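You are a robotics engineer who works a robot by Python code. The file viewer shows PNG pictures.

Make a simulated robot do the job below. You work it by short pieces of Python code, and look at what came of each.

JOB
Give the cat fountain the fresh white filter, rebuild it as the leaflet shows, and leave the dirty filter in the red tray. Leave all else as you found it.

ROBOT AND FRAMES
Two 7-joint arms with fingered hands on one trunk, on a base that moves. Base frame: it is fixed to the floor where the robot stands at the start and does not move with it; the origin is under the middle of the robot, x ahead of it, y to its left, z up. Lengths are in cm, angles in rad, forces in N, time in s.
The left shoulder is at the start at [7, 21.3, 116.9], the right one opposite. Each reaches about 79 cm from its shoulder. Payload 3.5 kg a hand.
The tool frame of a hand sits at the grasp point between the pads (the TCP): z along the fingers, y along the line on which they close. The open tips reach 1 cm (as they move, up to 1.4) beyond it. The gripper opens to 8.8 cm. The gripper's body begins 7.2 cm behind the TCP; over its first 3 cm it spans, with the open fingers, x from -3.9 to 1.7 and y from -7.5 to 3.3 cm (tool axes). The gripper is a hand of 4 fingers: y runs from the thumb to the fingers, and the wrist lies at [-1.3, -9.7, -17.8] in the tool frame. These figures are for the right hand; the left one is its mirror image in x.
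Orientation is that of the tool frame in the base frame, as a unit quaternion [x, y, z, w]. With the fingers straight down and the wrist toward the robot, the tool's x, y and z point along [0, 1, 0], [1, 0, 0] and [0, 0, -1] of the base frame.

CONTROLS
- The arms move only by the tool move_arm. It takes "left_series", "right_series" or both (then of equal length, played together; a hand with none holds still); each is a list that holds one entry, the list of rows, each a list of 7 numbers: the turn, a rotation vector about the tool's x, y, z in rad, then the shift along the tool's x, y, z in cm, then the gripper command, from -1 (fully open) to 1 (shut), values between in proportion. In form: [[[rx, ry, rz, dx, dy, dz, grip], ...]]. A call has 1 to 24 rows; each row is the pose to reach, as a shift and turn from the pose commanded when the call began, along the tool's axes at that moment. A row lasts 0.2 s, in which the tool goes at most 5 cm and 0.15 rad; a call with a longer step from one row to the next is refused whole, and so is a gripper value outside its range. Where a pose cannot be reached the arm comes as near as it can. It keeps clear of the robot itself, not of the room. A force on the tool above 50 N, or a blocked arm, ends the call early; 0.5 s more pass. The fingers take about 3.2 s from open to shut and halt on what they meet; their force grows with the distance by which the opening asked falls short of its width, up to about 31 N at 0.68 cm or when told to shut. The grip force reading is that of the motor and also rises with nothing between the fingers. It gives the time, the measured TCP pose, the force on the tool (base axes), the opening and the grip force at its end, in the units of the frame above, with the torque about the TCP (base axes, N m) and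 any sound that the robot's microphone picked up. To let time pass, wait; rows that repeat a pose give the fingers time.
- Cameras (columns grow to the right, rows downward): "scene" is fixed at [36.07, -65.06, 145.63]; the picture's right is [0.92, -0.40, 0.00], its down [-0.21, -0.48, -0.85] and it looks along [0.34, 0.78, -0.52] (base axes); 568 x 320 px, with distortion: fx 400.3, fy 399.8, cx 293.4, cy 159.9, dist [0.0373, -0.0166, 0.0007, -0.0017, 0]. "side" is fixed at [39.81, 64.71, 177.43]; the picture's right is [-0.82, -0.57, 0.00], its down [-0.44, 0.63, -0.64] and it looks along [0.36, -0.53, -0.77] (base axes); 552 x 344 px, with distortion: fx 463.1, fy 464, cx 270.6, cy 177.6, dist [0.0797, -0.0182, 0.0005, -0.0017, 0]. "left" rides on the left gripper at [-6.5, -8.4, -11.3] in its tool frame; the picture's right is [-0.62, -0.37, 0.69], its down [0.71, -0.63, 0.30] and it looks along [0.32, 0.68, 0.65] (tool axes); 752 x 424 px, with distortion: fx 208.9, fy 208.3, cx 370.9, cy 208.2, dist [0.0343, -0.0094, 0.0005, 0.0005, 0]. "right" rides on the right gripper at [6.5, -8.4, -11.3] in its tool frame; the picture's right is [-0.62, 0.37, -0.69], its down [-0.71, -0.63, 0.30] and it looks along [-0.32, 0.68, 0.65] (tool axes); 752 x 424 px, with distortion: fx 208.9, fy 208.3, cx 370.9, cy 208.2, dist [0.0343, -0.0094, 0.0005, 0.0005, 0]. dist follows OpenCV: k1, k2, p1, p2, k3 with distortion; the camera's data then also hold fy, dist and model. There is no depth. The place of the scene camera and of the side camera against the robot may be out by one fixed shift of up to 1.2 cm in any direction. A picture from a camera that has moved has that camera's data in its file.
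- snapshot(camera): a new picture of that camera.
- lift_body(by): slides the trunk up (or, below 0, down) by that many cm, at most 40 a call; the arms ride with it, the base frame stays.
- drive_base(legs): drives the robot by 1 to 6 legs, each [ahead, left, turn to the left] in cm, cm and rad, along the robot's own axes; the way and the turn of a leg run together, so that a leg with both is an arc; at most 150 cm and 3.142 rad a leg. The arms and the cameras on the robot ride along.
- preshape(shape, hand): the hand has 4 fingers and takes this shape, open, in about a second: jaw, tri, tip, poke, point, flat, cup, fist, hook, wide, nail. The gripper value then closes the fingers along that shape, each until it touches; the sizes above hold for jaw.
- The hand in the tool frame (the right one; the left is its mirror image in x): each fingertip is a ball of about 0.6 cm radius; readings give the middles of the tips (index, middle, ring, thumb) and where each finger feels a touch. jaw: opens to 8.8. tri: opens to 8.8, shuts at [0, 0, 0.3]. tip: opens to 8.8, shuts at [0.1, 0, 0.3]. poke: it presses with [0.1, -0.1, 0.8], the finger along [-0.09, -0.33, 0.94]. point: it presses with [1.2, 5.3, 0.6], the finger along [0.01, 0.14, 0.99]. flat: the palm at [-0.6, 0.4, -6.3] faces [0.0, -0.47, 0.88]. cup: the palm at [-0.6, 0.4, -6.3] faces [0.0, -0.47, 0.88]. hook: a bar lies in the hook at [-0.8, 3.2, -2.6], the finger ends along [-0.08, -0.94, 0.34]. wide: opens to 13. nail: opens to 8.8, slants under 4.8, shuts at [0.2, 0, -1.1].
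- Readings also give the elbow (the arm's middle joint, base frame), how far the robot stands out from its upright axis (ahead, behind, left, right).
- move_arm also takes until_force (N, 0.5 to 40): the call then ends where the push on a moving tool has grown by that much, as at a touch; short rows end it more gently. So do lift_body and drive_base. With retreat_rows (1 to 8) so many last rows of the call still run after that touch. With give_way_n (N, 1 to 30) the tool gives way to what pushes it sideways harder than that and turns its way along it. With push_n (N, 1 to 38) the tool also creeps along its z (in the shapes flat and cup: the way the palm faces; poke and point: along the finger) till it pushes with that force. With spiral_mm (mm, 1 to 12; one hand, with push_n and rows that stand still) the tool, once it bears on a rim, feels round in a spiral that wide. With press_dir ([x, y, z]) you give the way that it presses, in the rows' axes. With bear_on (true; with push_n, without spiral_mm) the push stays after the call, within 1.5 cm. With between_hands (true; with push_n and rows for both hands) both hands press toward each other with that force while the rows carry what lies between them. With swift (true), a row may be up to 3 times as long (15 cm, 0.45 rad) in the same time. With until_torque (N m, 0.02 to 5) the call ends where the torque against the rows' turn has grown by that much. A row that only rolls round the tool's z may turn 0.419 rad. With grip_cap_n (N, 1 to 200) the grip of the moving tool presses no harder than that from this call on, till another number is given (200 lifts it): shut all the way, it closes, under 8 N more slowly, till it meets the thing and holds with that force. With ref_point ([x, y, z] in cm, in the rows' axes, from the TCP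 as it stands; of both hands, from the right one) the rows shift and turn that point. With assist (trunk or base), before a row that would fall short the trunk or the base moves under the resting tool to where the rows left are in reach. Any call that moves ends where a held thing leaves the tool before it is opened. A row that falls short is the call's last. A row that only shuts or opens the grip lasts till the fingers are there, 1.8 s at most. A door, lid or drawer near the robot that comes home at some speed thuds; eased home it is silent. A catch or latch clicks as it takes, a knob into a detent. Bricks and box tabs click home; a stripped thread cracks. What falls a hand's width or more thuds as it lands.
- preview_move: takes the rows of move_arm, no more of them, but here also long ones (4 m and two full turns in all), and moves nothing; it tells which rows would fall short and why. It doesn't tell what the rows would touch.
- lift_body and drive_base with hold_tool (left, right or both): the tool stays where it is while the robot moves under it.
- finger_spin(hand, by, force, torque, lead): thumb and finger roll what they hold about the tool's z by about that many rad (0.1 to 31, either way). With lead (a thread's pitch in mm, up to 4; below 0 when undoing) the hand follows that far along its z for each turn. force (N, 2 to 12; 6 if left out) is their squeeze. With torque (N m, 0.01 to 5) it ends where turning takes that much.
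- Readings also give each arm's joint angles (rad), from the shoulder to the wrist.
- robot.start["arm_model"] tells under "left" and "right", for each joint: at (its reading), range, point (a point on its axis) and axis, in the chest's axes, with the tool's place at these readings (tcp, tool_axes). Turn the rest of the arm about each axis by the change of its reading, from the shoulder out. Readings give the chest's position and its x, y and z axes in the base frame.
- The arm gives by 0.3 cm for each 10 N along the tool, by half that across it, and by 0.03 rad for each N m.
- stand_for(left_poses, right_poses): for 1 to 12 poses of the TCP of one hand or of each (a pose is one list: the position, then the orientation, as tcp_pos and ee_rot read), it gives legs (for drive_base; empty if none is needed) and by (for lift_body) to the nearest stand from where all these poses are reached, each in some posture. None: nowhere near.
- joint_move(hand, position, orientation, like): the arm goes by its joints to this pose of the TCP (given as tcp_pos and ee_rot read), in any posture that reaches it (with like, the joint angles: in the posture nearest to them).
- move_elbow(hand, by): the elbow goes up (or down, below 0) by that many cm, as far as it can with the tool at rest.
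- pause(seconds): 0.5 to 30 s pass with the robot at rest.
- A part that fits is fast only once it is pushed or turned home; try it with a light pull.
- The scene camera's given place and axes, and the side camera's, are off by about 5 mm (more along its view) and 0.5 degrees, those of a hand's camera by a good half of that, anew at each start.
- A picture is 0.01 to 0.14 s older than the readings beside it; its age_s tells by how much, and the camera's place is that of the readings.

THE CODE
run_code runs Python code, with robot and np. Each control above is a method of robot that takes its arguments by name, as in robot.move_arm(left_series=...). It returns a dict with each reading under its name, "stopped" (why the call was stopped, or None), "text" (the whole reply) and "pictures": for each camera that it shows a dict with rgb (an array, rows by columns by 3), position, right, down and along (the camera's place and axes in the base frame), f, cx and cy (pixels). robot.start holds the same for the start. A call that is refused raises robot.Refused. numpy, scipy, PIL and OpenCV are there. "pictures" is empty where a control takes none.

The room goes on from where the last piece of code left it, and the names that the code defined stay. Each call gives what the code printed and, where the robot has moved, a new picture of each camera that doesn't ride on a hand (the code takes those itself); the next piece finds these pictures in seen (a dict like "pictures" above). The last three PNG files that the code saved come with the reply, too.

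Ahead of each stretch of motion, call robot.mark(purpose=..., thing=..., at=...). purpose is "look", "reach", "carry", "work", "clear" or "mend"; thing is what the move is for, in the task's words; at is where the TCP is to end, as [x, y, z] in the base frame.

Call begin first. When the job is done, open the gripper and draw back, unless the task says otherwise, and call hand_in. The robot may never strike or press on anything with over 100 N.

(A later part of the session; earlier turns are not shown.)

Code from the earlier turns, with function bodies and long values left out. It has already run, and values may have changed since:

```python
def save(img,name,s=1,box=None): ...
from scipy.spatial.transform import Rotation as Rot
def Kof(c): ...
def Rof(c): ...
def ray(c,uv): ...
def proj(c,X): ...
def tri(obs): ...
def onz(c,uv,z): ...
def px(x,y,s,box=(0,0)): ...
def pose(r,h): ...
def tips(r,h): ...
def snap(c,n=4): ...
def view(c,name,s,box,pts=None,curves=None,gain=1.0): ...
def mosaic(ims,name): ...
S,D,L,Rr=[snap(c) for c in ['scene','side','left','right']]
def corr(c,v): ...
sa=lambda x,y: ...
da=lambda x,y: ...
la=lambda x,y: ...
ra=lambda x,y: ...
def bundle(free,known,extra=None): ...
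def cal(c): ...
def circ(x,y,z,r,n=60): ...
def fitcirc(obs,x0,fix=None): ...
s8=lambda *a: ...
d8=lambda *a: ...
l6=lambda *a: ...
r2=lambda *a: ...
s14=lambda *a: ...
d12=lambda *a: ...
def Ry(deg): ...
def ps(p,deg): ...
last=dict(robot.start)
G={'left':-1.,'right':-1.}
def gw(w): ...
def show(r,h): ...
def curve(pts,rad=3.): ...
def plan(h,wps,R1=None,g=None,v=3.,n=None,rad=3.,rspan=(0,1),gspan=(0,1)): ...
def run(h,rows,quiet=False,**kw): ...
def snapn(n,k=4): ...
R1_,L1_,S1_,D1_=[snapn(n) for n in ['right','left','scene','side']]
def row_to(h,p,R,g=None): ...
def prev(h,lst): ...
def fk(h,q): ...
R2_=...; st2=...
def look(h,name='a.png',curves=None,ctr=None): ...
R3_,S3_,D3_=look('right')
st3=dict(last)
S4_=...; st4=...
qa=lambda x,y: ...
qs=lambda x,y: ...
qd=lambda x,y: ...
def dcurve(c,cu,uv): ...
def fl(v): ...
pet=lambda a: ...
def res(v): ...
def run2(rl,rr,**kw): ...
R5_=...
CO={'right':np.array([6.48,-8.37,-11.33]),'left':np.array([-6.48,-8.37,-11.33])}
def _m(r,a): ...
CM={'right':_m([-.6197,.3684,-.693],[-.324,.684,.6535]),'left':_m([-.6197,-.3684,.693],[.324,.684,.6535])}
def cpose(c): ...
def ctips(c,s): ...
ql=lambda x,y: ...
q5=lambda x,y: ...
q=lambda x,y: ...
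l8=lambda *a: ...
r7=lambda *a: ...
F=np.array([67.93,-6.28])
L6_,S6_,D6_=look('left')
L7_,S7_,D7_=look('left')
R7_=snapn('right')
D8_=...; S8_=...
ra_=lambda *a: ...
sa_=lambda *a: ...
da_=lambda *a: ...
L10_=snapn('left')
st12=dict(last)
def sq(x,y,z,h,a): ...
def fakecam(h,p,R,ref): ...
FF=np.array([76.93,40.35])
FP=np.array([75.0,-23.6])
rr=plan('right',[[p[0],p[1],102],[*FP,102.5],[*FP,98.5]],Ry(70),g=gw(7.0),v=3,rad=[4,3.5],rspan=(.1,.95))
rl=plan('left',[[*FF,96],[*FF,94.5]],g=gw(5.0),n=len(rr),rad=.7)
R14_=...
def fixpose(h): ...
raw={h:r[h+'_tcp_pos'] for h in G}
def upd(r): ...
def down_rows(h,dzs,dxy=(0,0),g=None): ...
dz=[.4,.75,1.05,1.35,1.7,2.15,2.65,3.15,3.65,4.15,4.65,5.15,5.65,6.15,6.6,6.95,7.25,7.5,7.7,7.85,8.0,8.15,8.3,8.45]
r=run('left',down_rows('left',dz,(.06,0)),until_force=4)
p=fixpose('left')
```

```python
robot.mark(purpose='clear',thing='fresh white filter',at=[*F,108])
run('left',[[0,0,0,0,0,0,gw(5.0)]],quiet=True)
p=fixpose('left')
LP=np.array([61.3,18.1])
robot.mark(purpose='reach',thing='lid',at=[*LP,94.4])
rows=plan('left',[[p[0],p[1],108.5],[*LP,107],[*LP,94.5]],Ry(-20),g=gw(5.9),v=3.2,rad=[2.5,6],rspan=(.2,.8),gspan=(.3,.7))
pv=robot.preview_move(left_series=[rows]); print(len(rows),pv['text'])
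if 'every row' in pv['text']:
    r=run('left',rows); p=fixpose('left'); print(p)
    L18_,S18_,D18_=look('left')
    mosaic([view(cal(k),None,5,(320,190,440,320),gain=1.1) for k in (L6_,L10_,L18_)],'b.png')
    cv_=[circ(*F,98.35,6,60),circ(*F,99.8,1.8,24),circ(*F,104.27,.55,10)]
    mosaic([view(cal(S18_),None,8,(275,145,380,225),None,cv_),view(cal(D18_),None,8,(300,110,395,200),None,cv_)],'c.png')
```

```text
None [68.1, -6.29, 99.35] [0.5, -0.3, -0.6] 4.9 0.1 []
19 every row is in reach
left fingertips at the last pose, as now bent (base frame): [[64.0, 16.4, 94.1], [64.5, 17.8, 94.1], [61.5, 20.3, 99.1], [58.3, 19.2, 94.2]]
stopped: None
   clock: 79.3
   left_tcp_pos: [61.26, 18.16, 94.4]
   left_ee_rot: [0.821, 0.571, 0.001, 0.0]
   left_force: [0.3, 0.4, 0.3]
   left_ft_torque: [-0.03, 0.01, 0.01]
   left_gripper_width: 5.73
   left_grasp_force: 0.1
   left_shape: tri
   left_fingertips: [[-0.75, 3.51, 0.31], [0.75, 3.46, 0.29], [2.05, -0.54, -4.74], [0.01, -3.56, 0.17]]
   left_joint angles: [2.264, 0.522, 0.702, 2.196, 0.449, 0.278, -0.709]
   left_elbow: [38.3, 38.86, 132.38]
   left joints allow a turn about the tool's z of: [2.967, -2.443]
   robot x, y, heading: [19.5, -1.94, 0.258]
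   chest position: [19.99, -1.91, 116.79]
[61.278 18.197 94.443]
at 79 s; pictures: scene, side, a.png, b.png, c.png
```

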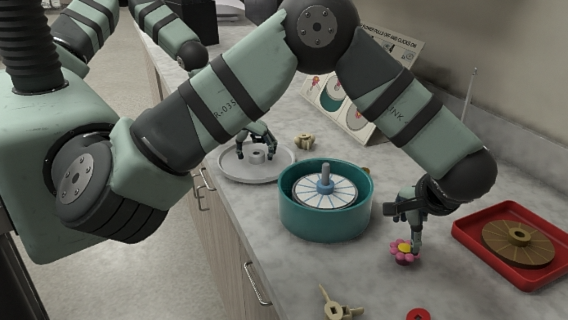

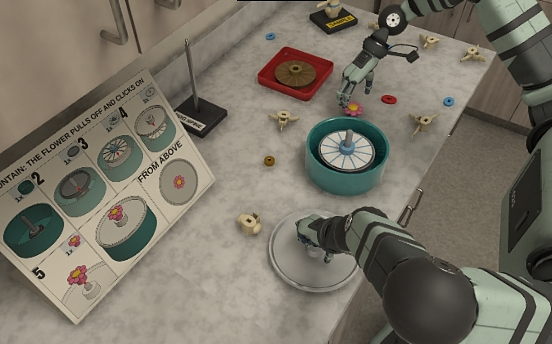

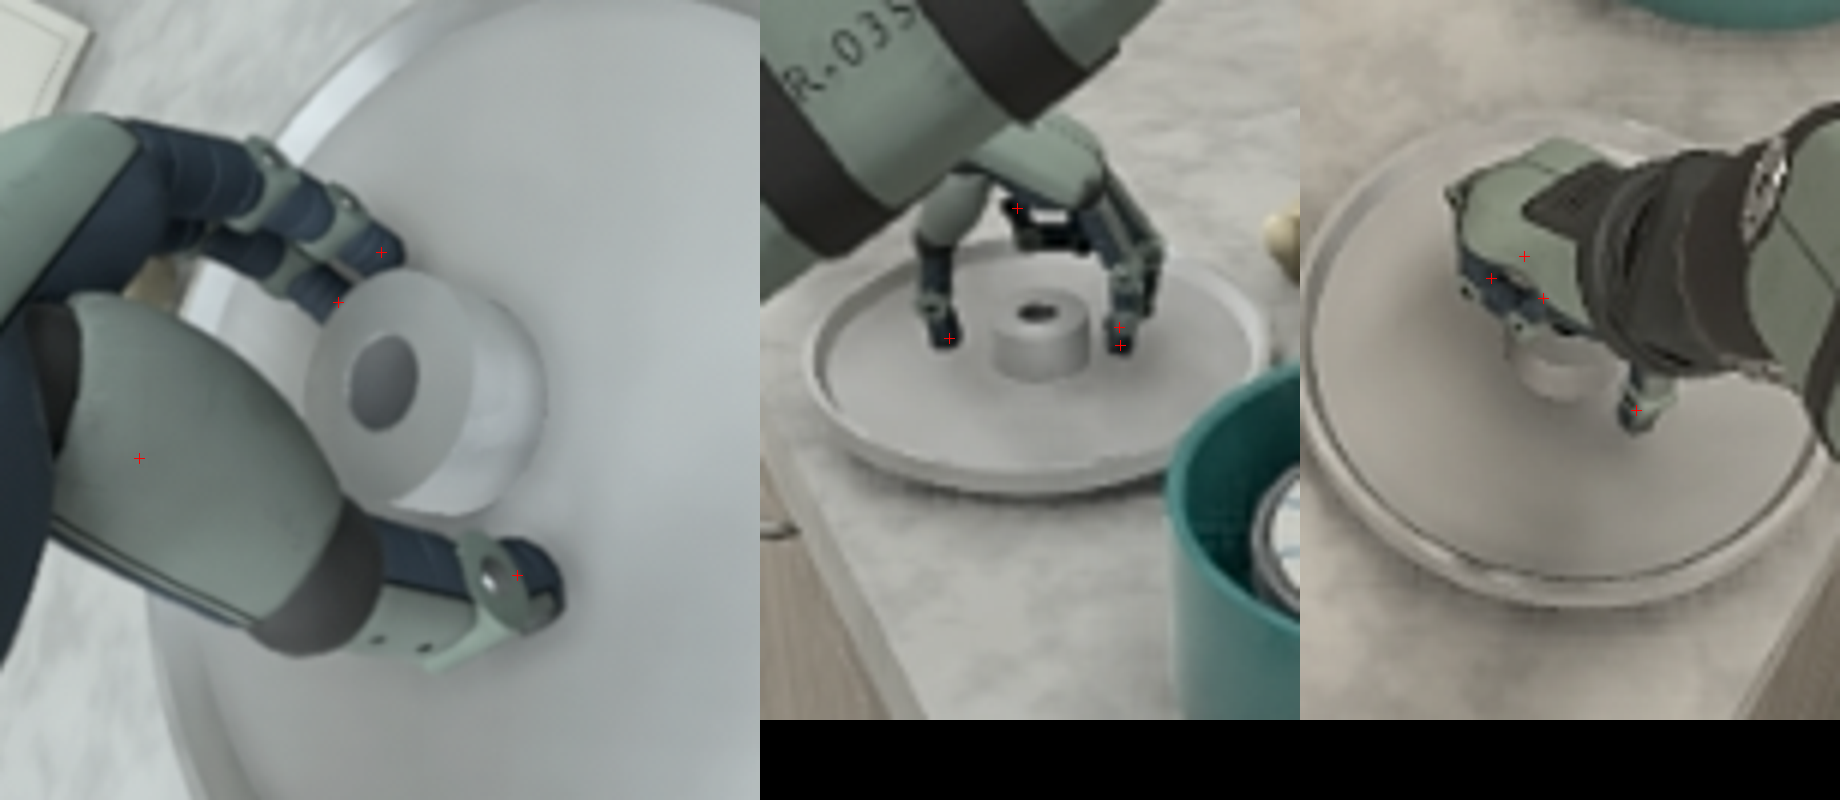

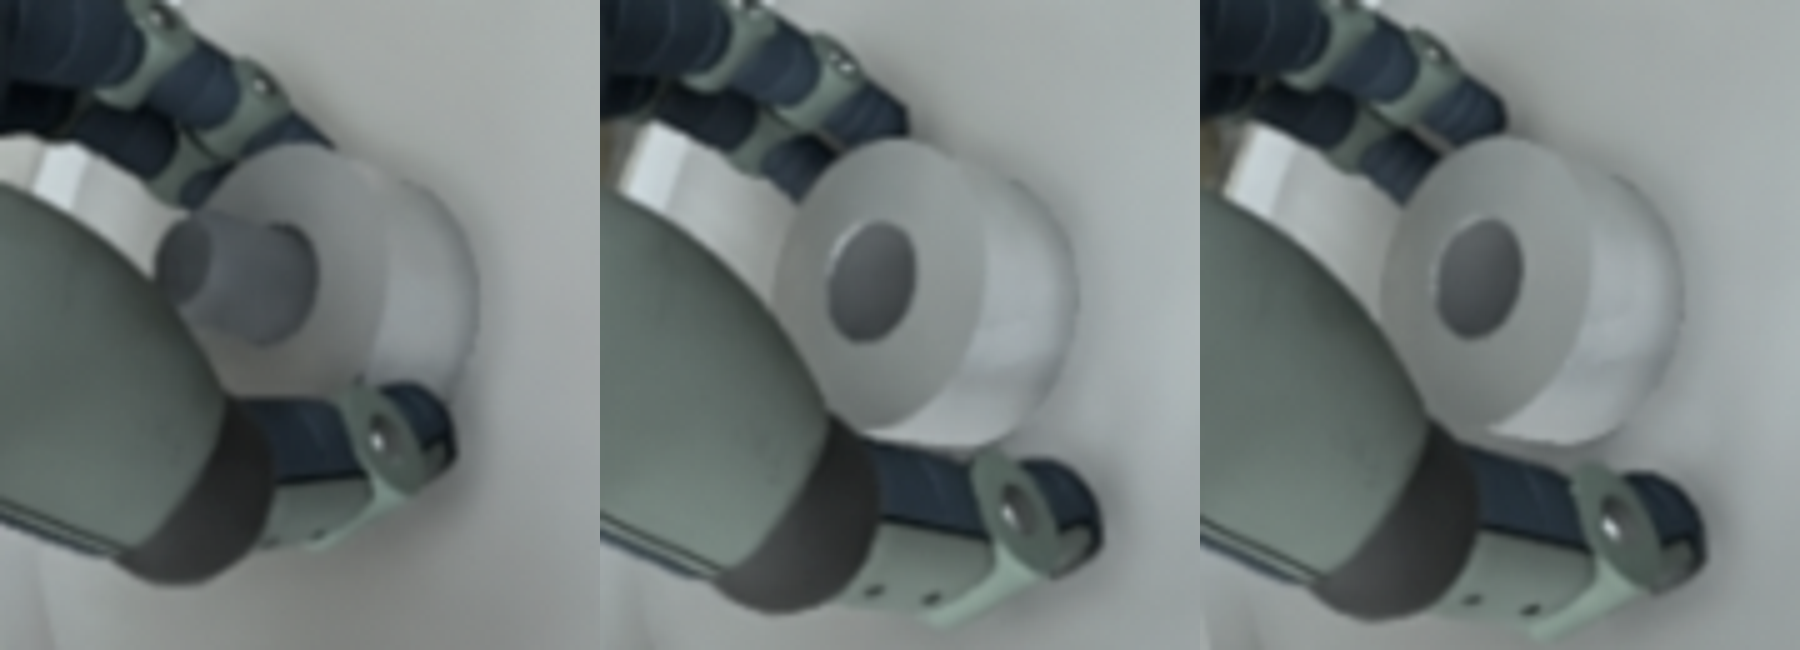

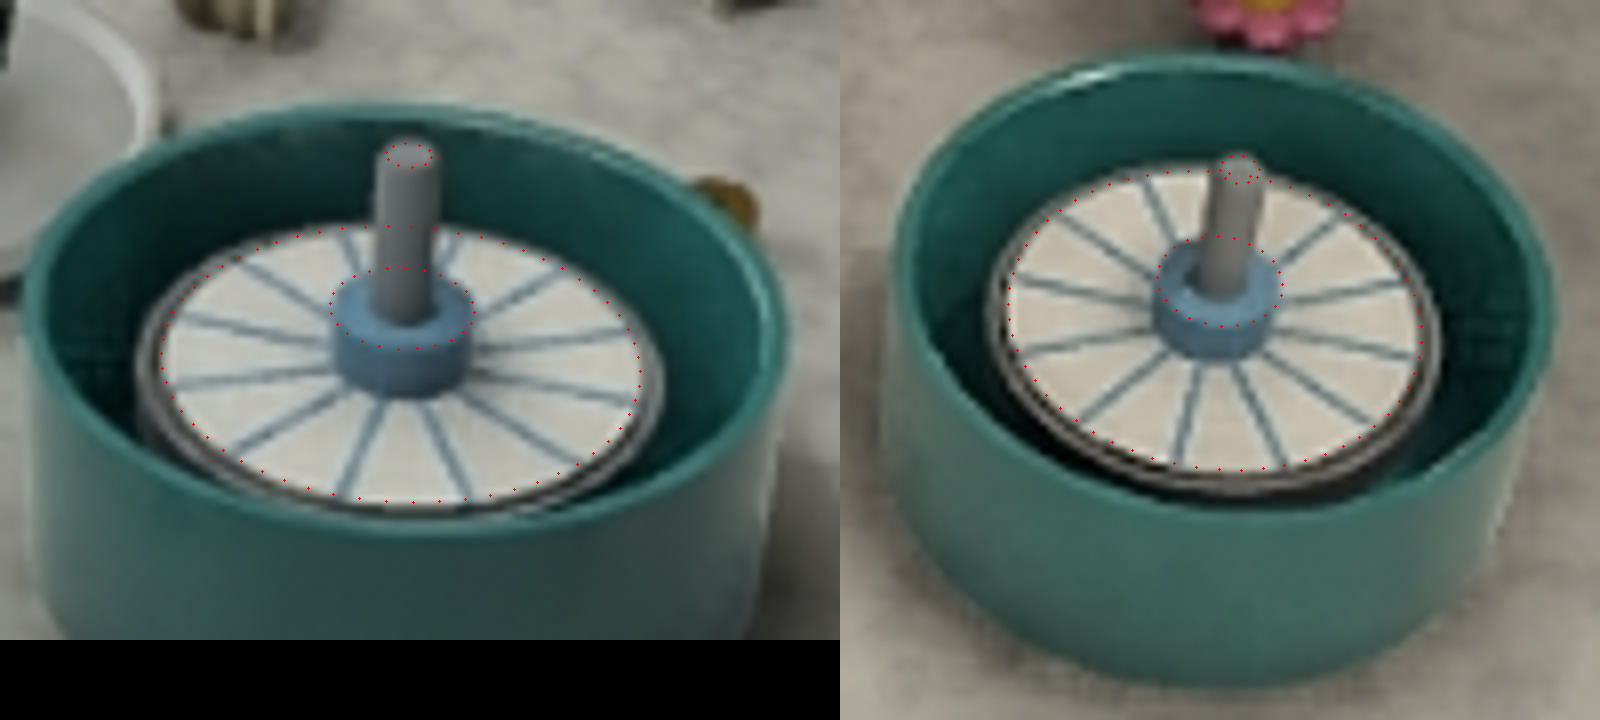

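```python
r=run('left',[[0,0,0,-.03,.07,.02,gw(2.6)]],grip_cap_n=20)
p=fixpose('left')
if r['left_grasp_force']>8 and 2.9<r['left_gripper_width']<3.8:
    robot.mark(purpose='carry',thing='lid',at=[*F,101.6])
    tg=[67.87,-6.24]
    rows=plan('left',[[p[0],p[1],108.8],[*tg,108.8],[*tg,107.3]],Ry(-30),v=3,rad=[6,1.3],rspan=(.15,.9))
    pv=robot.preview_move(left_series=[rows]); print(len(rows),pv['text'])
    if 'every row' in pv['text']:
        r=run('left',rows)
        p=fixpose('left'); print(p); dzz=p[2]-101.62
        cv_=[circ(*F,100.35+dzz,2.1,30),circ(*F,102.4+dzz,.86,16),circ(*F,101.2+dzz,9.5,80)]
        L19_,S19_,D19_=look('left',curves=cv_)
        cv7=[c_+[0,0,108.13-p[2]] for c_ in cv_]
        mosaic([view(cal(S7_),None,12,(308,128,348,168),None,cv7),view(cal(S19_),None,12,(308,128,348,168),None,cv_),view(cal(D7_),None,12,(333,100,373,140),None,cv7),view(cal(D19_),None,12,(333,100,373,140),None,cv_)],'b.png')
```

```text
stopped: None
   clock: 80.6
   left_tcp_pos: [61.41, 18.16, 94.35]
   left_ee_rot: [0.82, 0.572, 0.001, 0.001]
   left_force: [0.3, 0.2, 0.2]
   left_ft_torque: [-0.01, -0.02, 0.04]
   left_gripper_width: 3.15
   left_grasp_force: 20.1
   left_shape: tri
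   left_fingertips: [[-0.75, 2.28, 0.34], [0.78, 2.33, 0.33], [2.17, -0.56, -4.98], [-0.01, -2.42, 0.19]]
   left_touch: [[-0.72, 1.95, 0.35], [0.69, 2.04, 0.29], -, [0.01, -1.91, 0.2]]
   left_joint angles: [2.26, 0.52, 0.703, 2.19, 0.447, 0.278, -0.709]
   left_elbow: [38.91, 38.73, 131.57]
   left joints allow a turn about the tool's z of: [2.967, -2.443]
   robot x, y, heading: [19.5, -1.94, 0.258]
   chest position: [20.0, -1.91, 116.79]
18 every row is in reach
left fingertips at the last pose, as now bent (base frame): [[69.5, -8.2, 106.9], [70.3, -6.8, 107.0], [68.5, -4.3, 112.3], [65.9, -5.2, 107.1]]
stopped: None
   clock: 84.7
   left_tcp_pos: [68.12, -6.42, 107.14]
   left_ee_rot: [0.865, 0.502, -0.002, 0.001]
   left_force: [-0.3, -0.3, -2.4]
   left_ft_torque: [0.03, 0.02, 0.0]
   left_gripper_width: 3.09
   left_grasp_force: 20.0
   left_shape: tri
   left_fingertips: [[-0.72, 2.33, 0.31], [0.73, 2.35, 0.34], [2.09, -0.44, -5.48], [-0.21, -2.36, 0.27]]
   left_touch: [[-0.6, 2.1, 0.29], [0.7, 2.05, 0.29], -, [-0.15, -1.98, 0.25]]
   left_joint angles: [2.4, -0.159, 1.075, 1.574, 0.572, -0.227, -0.372]
   left_elbow: [42.43, 18.59, 137.17]
   left joints allow a turn about the tool's z of: [1.571, -0.175]
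   robot x, y, heading: [19.5, -1.94, 0.258]
   chest position: [19.98, -1.99, 116.78]
[ 68.113  -6.395 107.193]
at 85 s; pictures: scene, side, a.png, b.png
```

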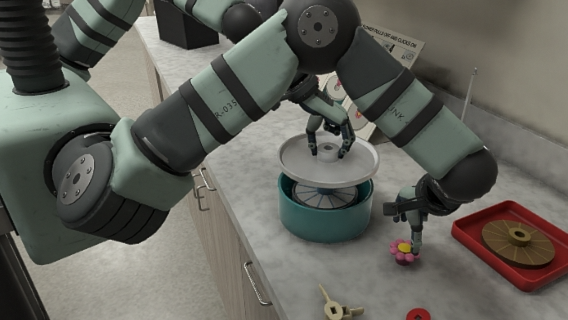

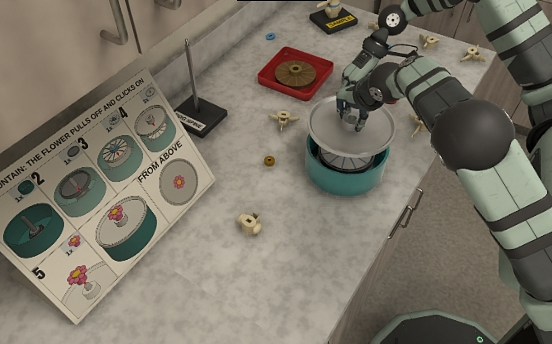

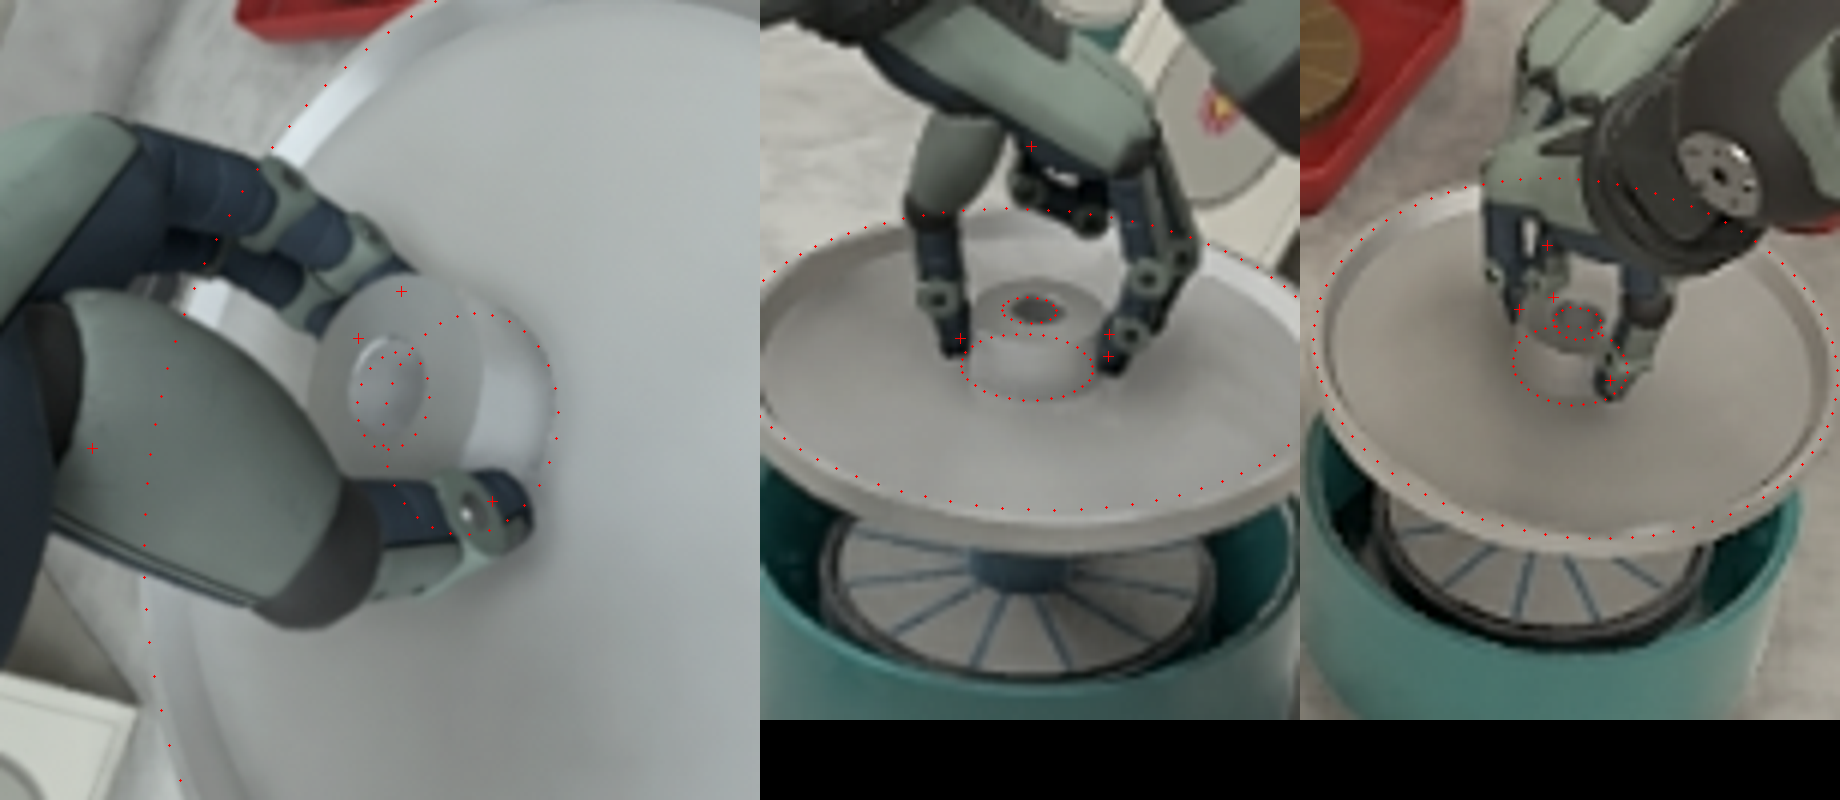

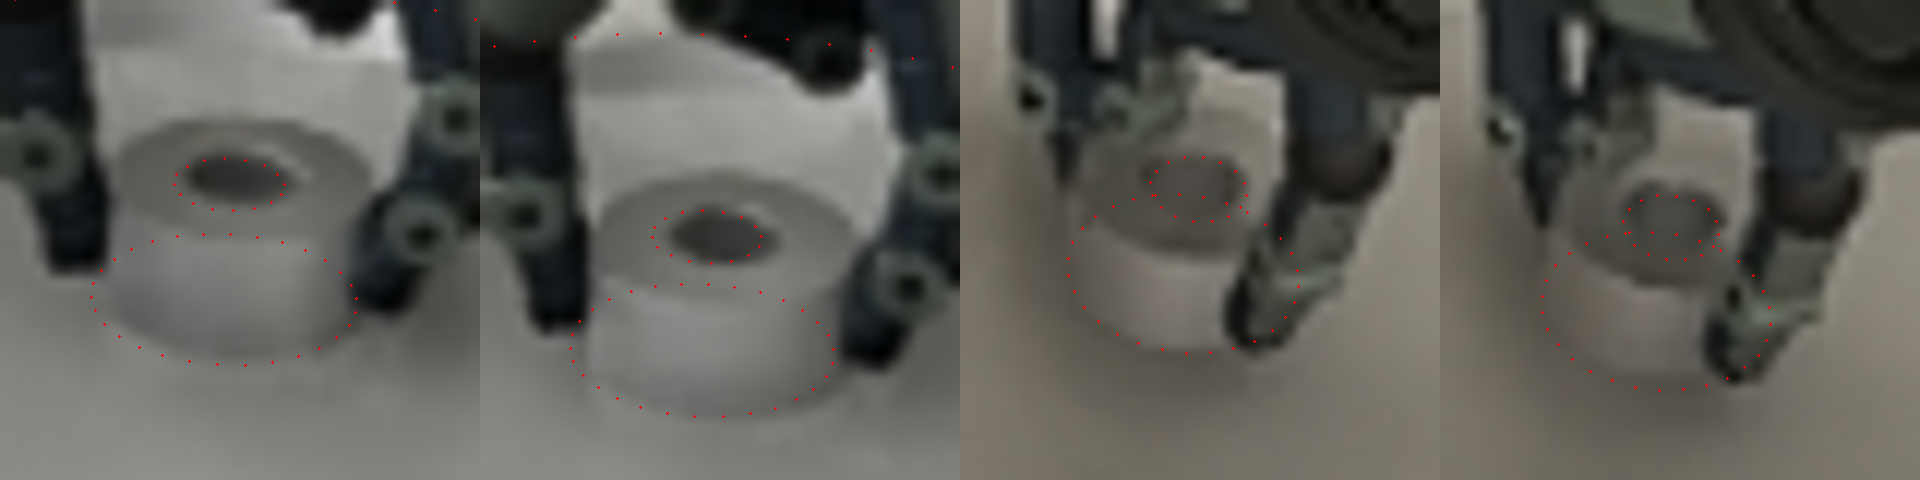

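```python
hole,e=tri([(cal(S19_),px(243,236,12,(308,128))),(cal(D19_),px(233,215,12,(333,100)))])
tube,e2=tri(sa_((1368,153))+da_((499,212)))
print(hole,e,tube,e2)
d=(tube-hole)[:2]; print(d)
d=0.5*d+0.5*(np.array([67.89,-6.25])-p[:2]); print(d)
if np.linalg.norm(d)<.45:
    dz=[.2,.55,.9,1.2,1.5,1.85,2.25,2.7,3.15,3.6,4.0,4.35,4.65,4.9,5.15,5.35,5.5,5.65,5.8,5.95,6.1,6.25]
    r=run('left',down_rows('left',dz,d),until_force=5)
    p=fixpose('left'); print(p)
    L20_,S20_,D20_=look('left',curves=[circ(*F,100.35,2.1,30),circ(*F,101.2,9.5,80)])
```

```text
[ 68.06  -6.52 108.06] [[-0.1, 0.1], [-0.1, -0.1]] [ 67.93  -6.23 104.31] [[0.0, -0.0], [0.0, 0.0]]
[-0.13  0.29]
[-0.1765  0.2175]
stopped: stopped in row 21 (left hand): the force on the tool changed by as much as was asked; the commanded pose now lies on the row's line, as far along as the tool got
   clock: 89.5
   left_tcp_pos: [67.73, -6.09, 101.52]
   left_ee_rot: [0.865, 0.502, 0.002, -0.002]
   left_force: [-0.7, -2.3, 1.0]
   left_ft_torque: [-0.03, -0.04, -0.04]
   left_gripper_width: 3.05
   left_grasp_force: 20.0
   left_shape: tri
   left_fingertips: [[-0.83, 2.23, 0.29], [0.83, 2.29, 0.24], [2.09, -0.44, -5.48], [0.0, -2.28, 0.21]]
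   left_touch: [[-0.68, 2.02, 0.22], [0.8, 2.0, 0.34], -, [0.0, -1.98, 0.11]]
   left_joint angles: [2.311, -0.188, 1.012, 1.632, 0.531, -0.086, -0.365]
   left_elbow: [44.1, 18.59, 134.94]
   left joints allow a turn about the tool's z of: [1.745, -0.175]
   robot x, y, heading: [19.5, -1.94, 0.258]
   chest position: [19.94, -1.96, 116.81]
   stopped in row 21 (left hand): the force on the tool changed by as much as was asked; the commanded pose now lies on the row's line, as far along as the tool got
[ 67.776  -6.1   101.572]
at 89 s; pictures: scene, side, a.png
```

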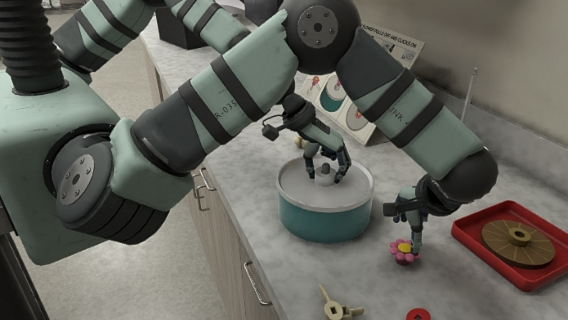

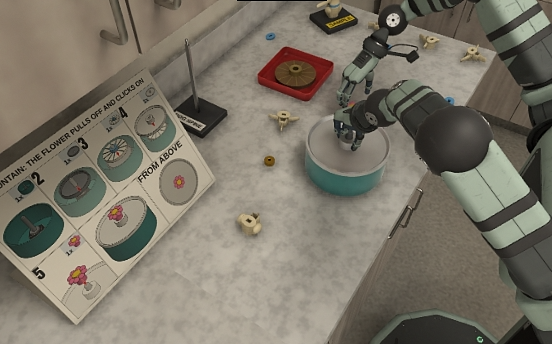

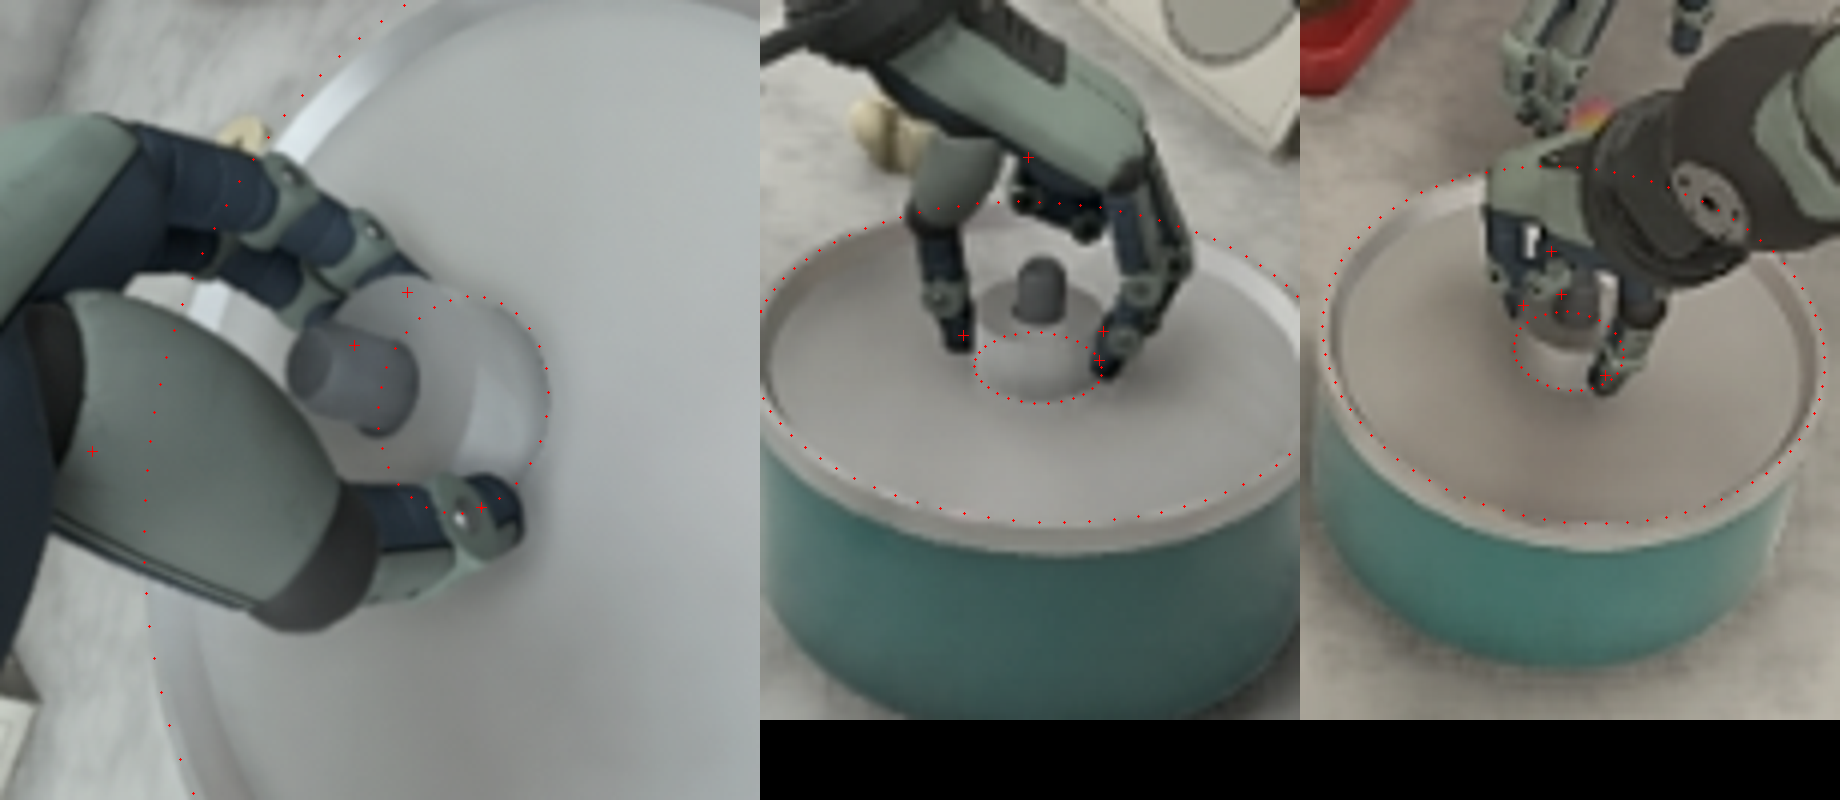

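```python
def yellow(c,X0,w):
    u,v=proj(cal(c),X0)[0].round().astype(int); a=c['rgb'][max(0,v-w):v+w,u-w:u+w].astype(float)
    m=np.clip(((a[...,1]-a[...,2])/(a[...,1]+a[...,2]+10)-.12)/.25,0,1); yy,xx=np.mgrid[:m.shape[0],:m.shape[1]]
    return cal(c),((m*xx).sum()/m.sum()+u-w,(m*yy).sum()/m.sum()+max(0,v-w))
X0=[75,-23.6,95.3]; X1=[*F,105.5]
print('now',tri([yellow(S8_,X0,10),yellow(D8_,X0,10)]),tri([yellow(S8_,X0,10),yellow(D8_,X0,10),yellow(R5_,X0,20),yellow(R7_,X0,20),yellow(R14_,X0,25)]))
print('seated',tri([yellow(S,X1,10),yellow(D,X1,10)]),tri([yellow(S,X1,10),yellow(D,X1,10),yellow(R1_,X1,25),yellow(R2_,X1,25)]))
R21_=snapn('right'); print(tri([(cal(R5_),px(578,493,2)),(cal(R14_),px(674,515,2)),yellow(S8_,X0,10),yellow(D8_,X0,10)]))
print(fixpose('right'),raw)
print('yellow px when gripped',yellow(R3_,X1,25)[1],'before',yellow(R2_,X1,25)[1])
```

```text
now (array([ 75.02, -23.7 ,  94.95]), [[0.0, -0.0], [0.0, 0.0]]) (array([ 75.01, -23.76,  94.96]), [[0.2, 0.2], [0.1, -0.1], [0.2, -0.5], [0.3, -0.5], [-1.0, 0.3]])
seated (array([ 67.94,  -6.26, 105.43]), [[-0.1, 0.1], [-0.1, -0.1]]) (array([ 67.95,  -6.29, 105.44]), [[0.0, 0.1], [-0.1, -0.2], [-0.5, 0.1], [-0.0, -0.3]])
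(array([ 75.05, -23.73,  94.98]), [[0.2, -0.7], [-1.5, 0.2], [0.3, -0.1], [-0.0, -0.2]])
[ 74.985 -23.684  98.527] {'left': [67.73, -6.09, 101.52], 'right': [75.0, -23.63, 98.55]}
yellow px when gripped (np.float64(364.32657006793517), np.float64(246.1435044898413)) before (np.float64(364.51777033456693), np.float64(250.11359293803537))
at 89 s; pictures: none, as the robot has not moved
```

```python
robot.mark(purpose='clear',thing='lid',at=[60,21,109])
run('left',[[0,0,0,0,0,0,gw(5.6)]],quiet=True)
p=fixpose('left'); fixpose('right')
FP=np.array([75.0,-23.82])
robot.mark(purpose='reach',thing='flower',at=[*FP,94.95])
rl=plan('left',[[p[0],p[1],109],[60,21,109]],Ry(-10),g=-1,v=3.2,rad=3,rspan=(.2,1),gspan=(.2,1))
rr=plan('right',[[*FP,96.8],[*FP,95.1]],n=len(rl),rad=.7)
r=run2(rl,rr)
if r:
    R22_,S22_,D22_=look('right',curves=[circ(75.02,-23.74,94.7,2.55,30)]); print(fixpose('right'), yellow(R22_,X0,25)[1])
    mosaic([view(cal(k),None,7,(270,145,385,250)) for k in (S4_,S22_)],'b.png')
```

```text
None [67.79, -6.19, 101.44] [-1.2, -0.2, -1.0] 5.64 0.0 []
None clock: 94.6
left_tcp_pos: [60.12, 21.07, 109.03]
left_ee_rot: [0.767, 0.642, -0.001, 0.002]
left_force: [-0.5, 0.6, -0.6]
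left_ft_torque: [-0.03, 0.03, 0.0]
left_gripper_width: 8.32
left_grasp_force: 0.1
left_shape: tri
left_fingertips: [[-0.75, 4.96, 0.2], [0.7, 5.02, 0.37], [2.11, -0.63, -4.65], [-0.01, -5.11, 0.14]]
left_joint angles: [2.698, 0.602, 0.778, 2.201, 0.688, -0.117, -0.447]
left_elbow: [29.26, 38.36, 139.19]
right_tcp_pos: [74.77, -23.81, 95.18]
right_ee_rot: [0.175, 0.984, -0.003, 0.0]
right_force: [-1.0, 0.5, 0.4]
right_ft_torque: [0.0, 0.02, -0.05]
right_gripper_width: 6.99
right_grasp_force: 0.1
right_shape: tri
right_fingertips: [[0.7, 4.03, 0.32], [-0.69, 4.13, 0.34], [-2.09, -0.61, -4.7], [0.0, -4.13, 0.12]]
right_joint angles: [2.271, 0.33, -0.698, 1.625, -1.103, -0.38, -1.066]
right_elbow: [55.95, -25.76, 132.91]
left joints allow a turn about the tool's z of: [3.316, -1.92]
right joints allow a turn about the tool's z of: [1.745, -1.047]
trunk travel left (down, up): [-73.2, 10.8]
robot x, y, heading: [19.5, -1.94, 0.258]
stands out: [52.5, 26.5, 43.7, 52.4]
chest position: [19.89, -1.89, 116.87]
chest axes: [[0.9657, 0.2596, -0.0029], [-0.2596, 0.9657, 0.0006], [0.003, 0.0001, 1.0]]
[ 74.832 -23.86   95.172] (np.float64(363.53448082640597), np.float64(249.17162859199667))
at 95 s; pictures: scene, side, a.png, b.png
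```

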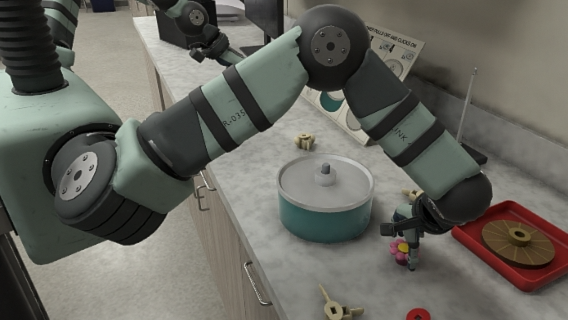

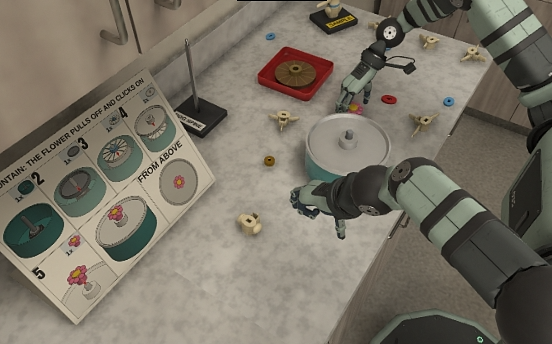

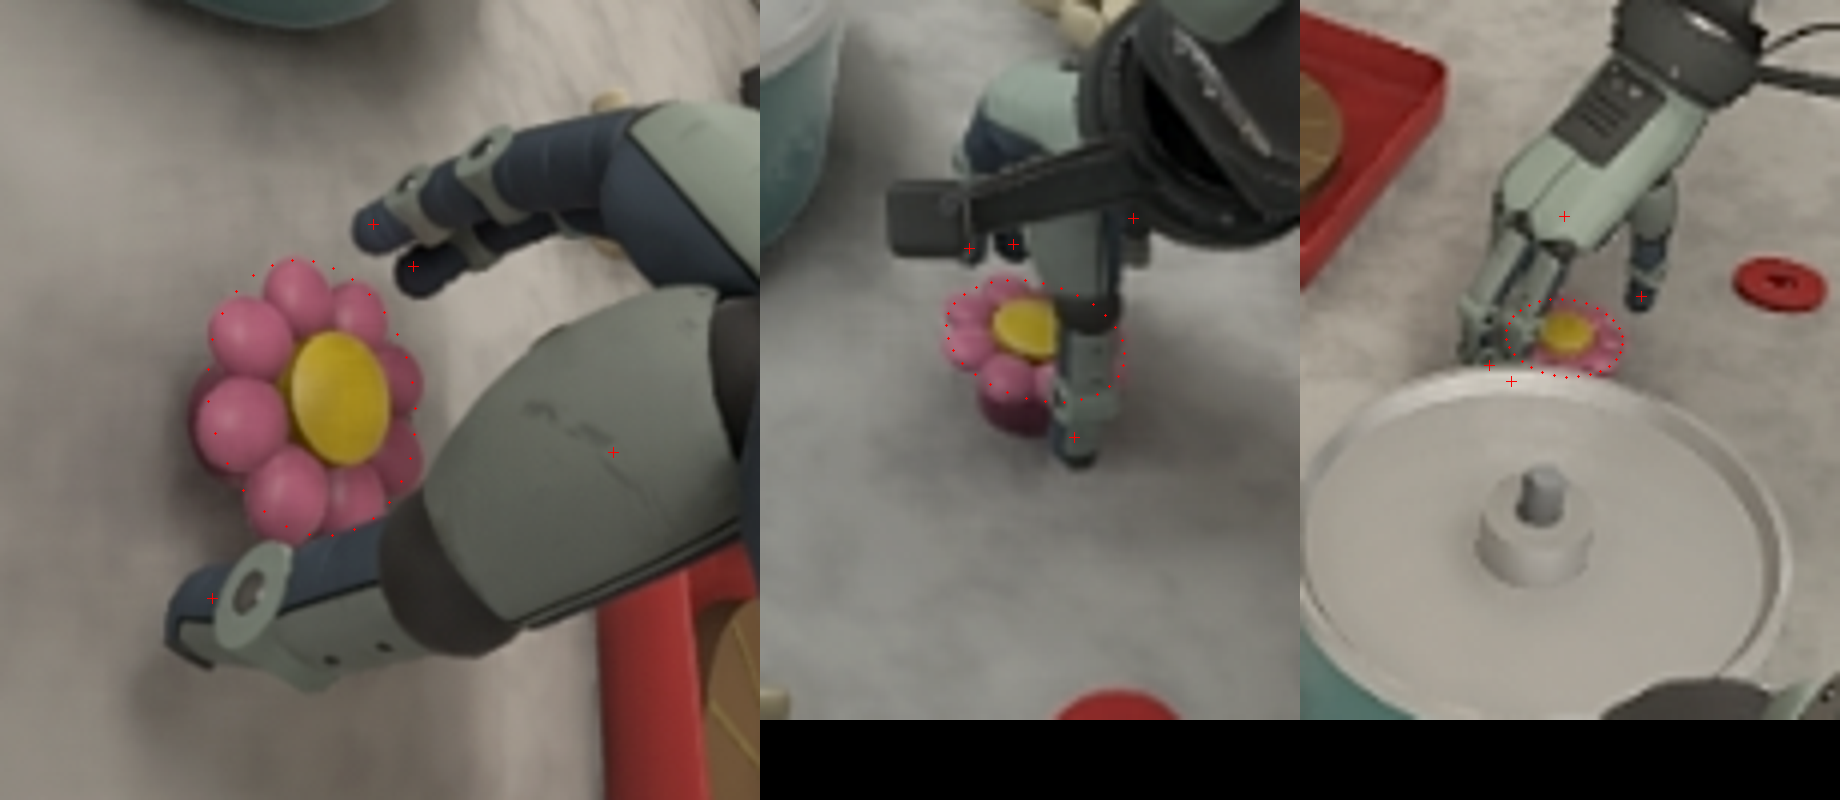

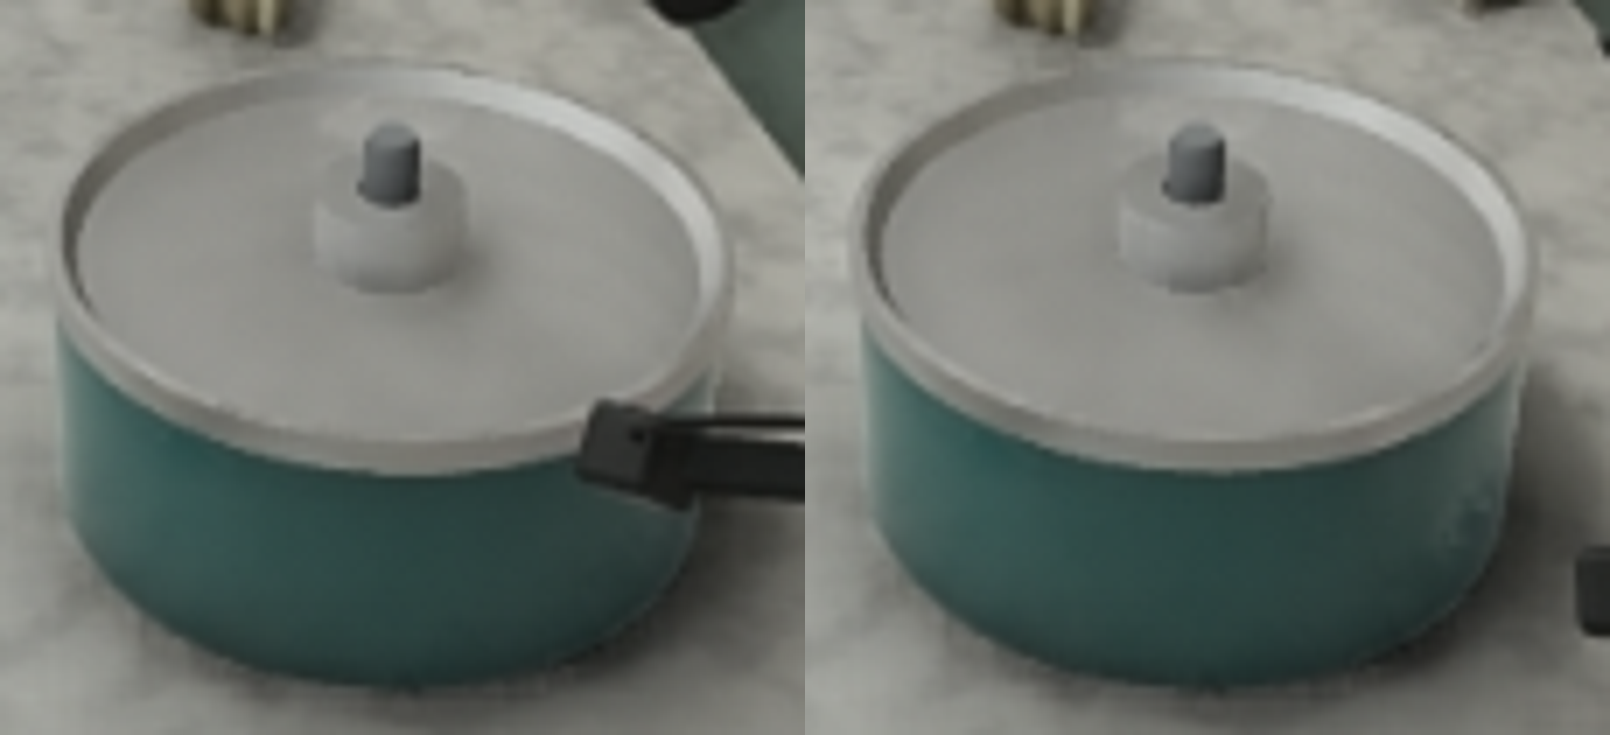

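```python
tc=fakecam('right',[0,0,0],np.eye(3),R5_)
for z in [-.5,-.32,-.1]: print('first grip',onz(tc,yellow(R3_,X1,25)[1],z))
for z in [-.1,0,.1]: print('before first',onz(tc,yellow(R2_,X1,25)[1],z))
for z in [0,.1,.2,.3]: print('now',onz(tc,yellow(R22_,X0,25)[1],z))
p,Ra=pose(last,'right'); print(Ra.T@(np.array([75.01,-23.76,94.96])-p))
def fkh(s,h):
    sv={k:last[k] for k in ['chest position','chest axes']}; last.update({k:s[k] for k in sv}); o=fk(h,s[h+'_joint angles'])[0]; last.update(sv); return o
for s in [st2,st3,st4,st12,last]: print(fkh(s,'right').round(2),s['right_tcp_pos'])
```

```text
first grip [ 0.24 -0.17 -0.5 ]
first grip [ 0.13 -0.04 -0.32]
first grip [ 0.    0.13 -0.1 ]
before first [-0.17 -0.11 -0.1 ]
before first [-0.23 -0.03 -0.  ]
before first [-0.29  0.04  0.1 ]
now [-0.12 -0.04  0.  ]
now [-0.18  0.04  0.1 ]
now [-0.24  0.11  0.2 ]
now [-0.3   0.18  0.3 ]
[-0.13184244  0.15701207  0.21117003]
[ 67.45  -6.23 105.55] [67.63, -6.14, 105.46]
[ 67.68  -6.45 105.3 ] [68.02, -6.39, 105.07]
[ 74.9  -24.02  96.05] [75.13, -23.96, 95.96]
[67.59 -6.39 99.64] [67.927, -6.382, 99.48]
[ 74.59 -23.86  95.33] [74.832, -23.86, 95.172]
at 95 s; pictures: none, as the robot has not moved
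```

```python
rows=[[0,0,0,-.24,.03,.22,gw(6.4)],[0,0,0,-.24,.03,.22,gw(5.9)],[0,0,0,-.24,.03,.22,gw(3.9)]]
r=run('right',rows,grip_cap_n=10)
R23_,S23_,D23_=look('right'); print(fixpose('right'),fkh(last,'right'),yellow(R23_,X0,25)[1]); st23=dict(last)
```

```text
stopped: None
   clock: 96.9
   right_tcp_pos: [74.98, -23.8, 94.72]
   right_ee_rot: [0.175, 0.984, -0.003, 0.001]
   right_force: [-1.0, 0.2, 0.5]
   right_mean force: [0.25, 0.06, -0.01]
   right_ft_torque: [0.04, 0.02, 0.01]
   right_gripper_width: 4.58
   right_grasp_force: 10.0
   right_shape: tri
   right_fingertips: [[0.71, 3.01, 0.32], [-0.75, 2.68, 0.34], [-2.04, -0.58, -5.02], [0.06, -3.0, 0.17]]
   right_touch: [[0.6, 2.68, 0.2], [-0.79, 2.34, 0.25], -, [-0.14, -2.67, 0.29]]
   right_joint angles: [2.258, 0.337, -0.689, 1.609, -1.101, -0.38, -1.063]
   right_elbow: [56.43, -25.85, 132.6]
   right joints allow a turn about the tool's z of: [1.92, -1.047]
   robot x, y, heading: [19.5, -1.94, 0.258]
   chest position: [19.89, -1.88, 116.87]
[ 75.099 -23.856  94.791] [ 74.82446993 -23.84866761  94.97642026] (np.float64(365.80487500974067), np.float64(247.40357331270025))
at 97 s; pictures: scene, side, a.png
```

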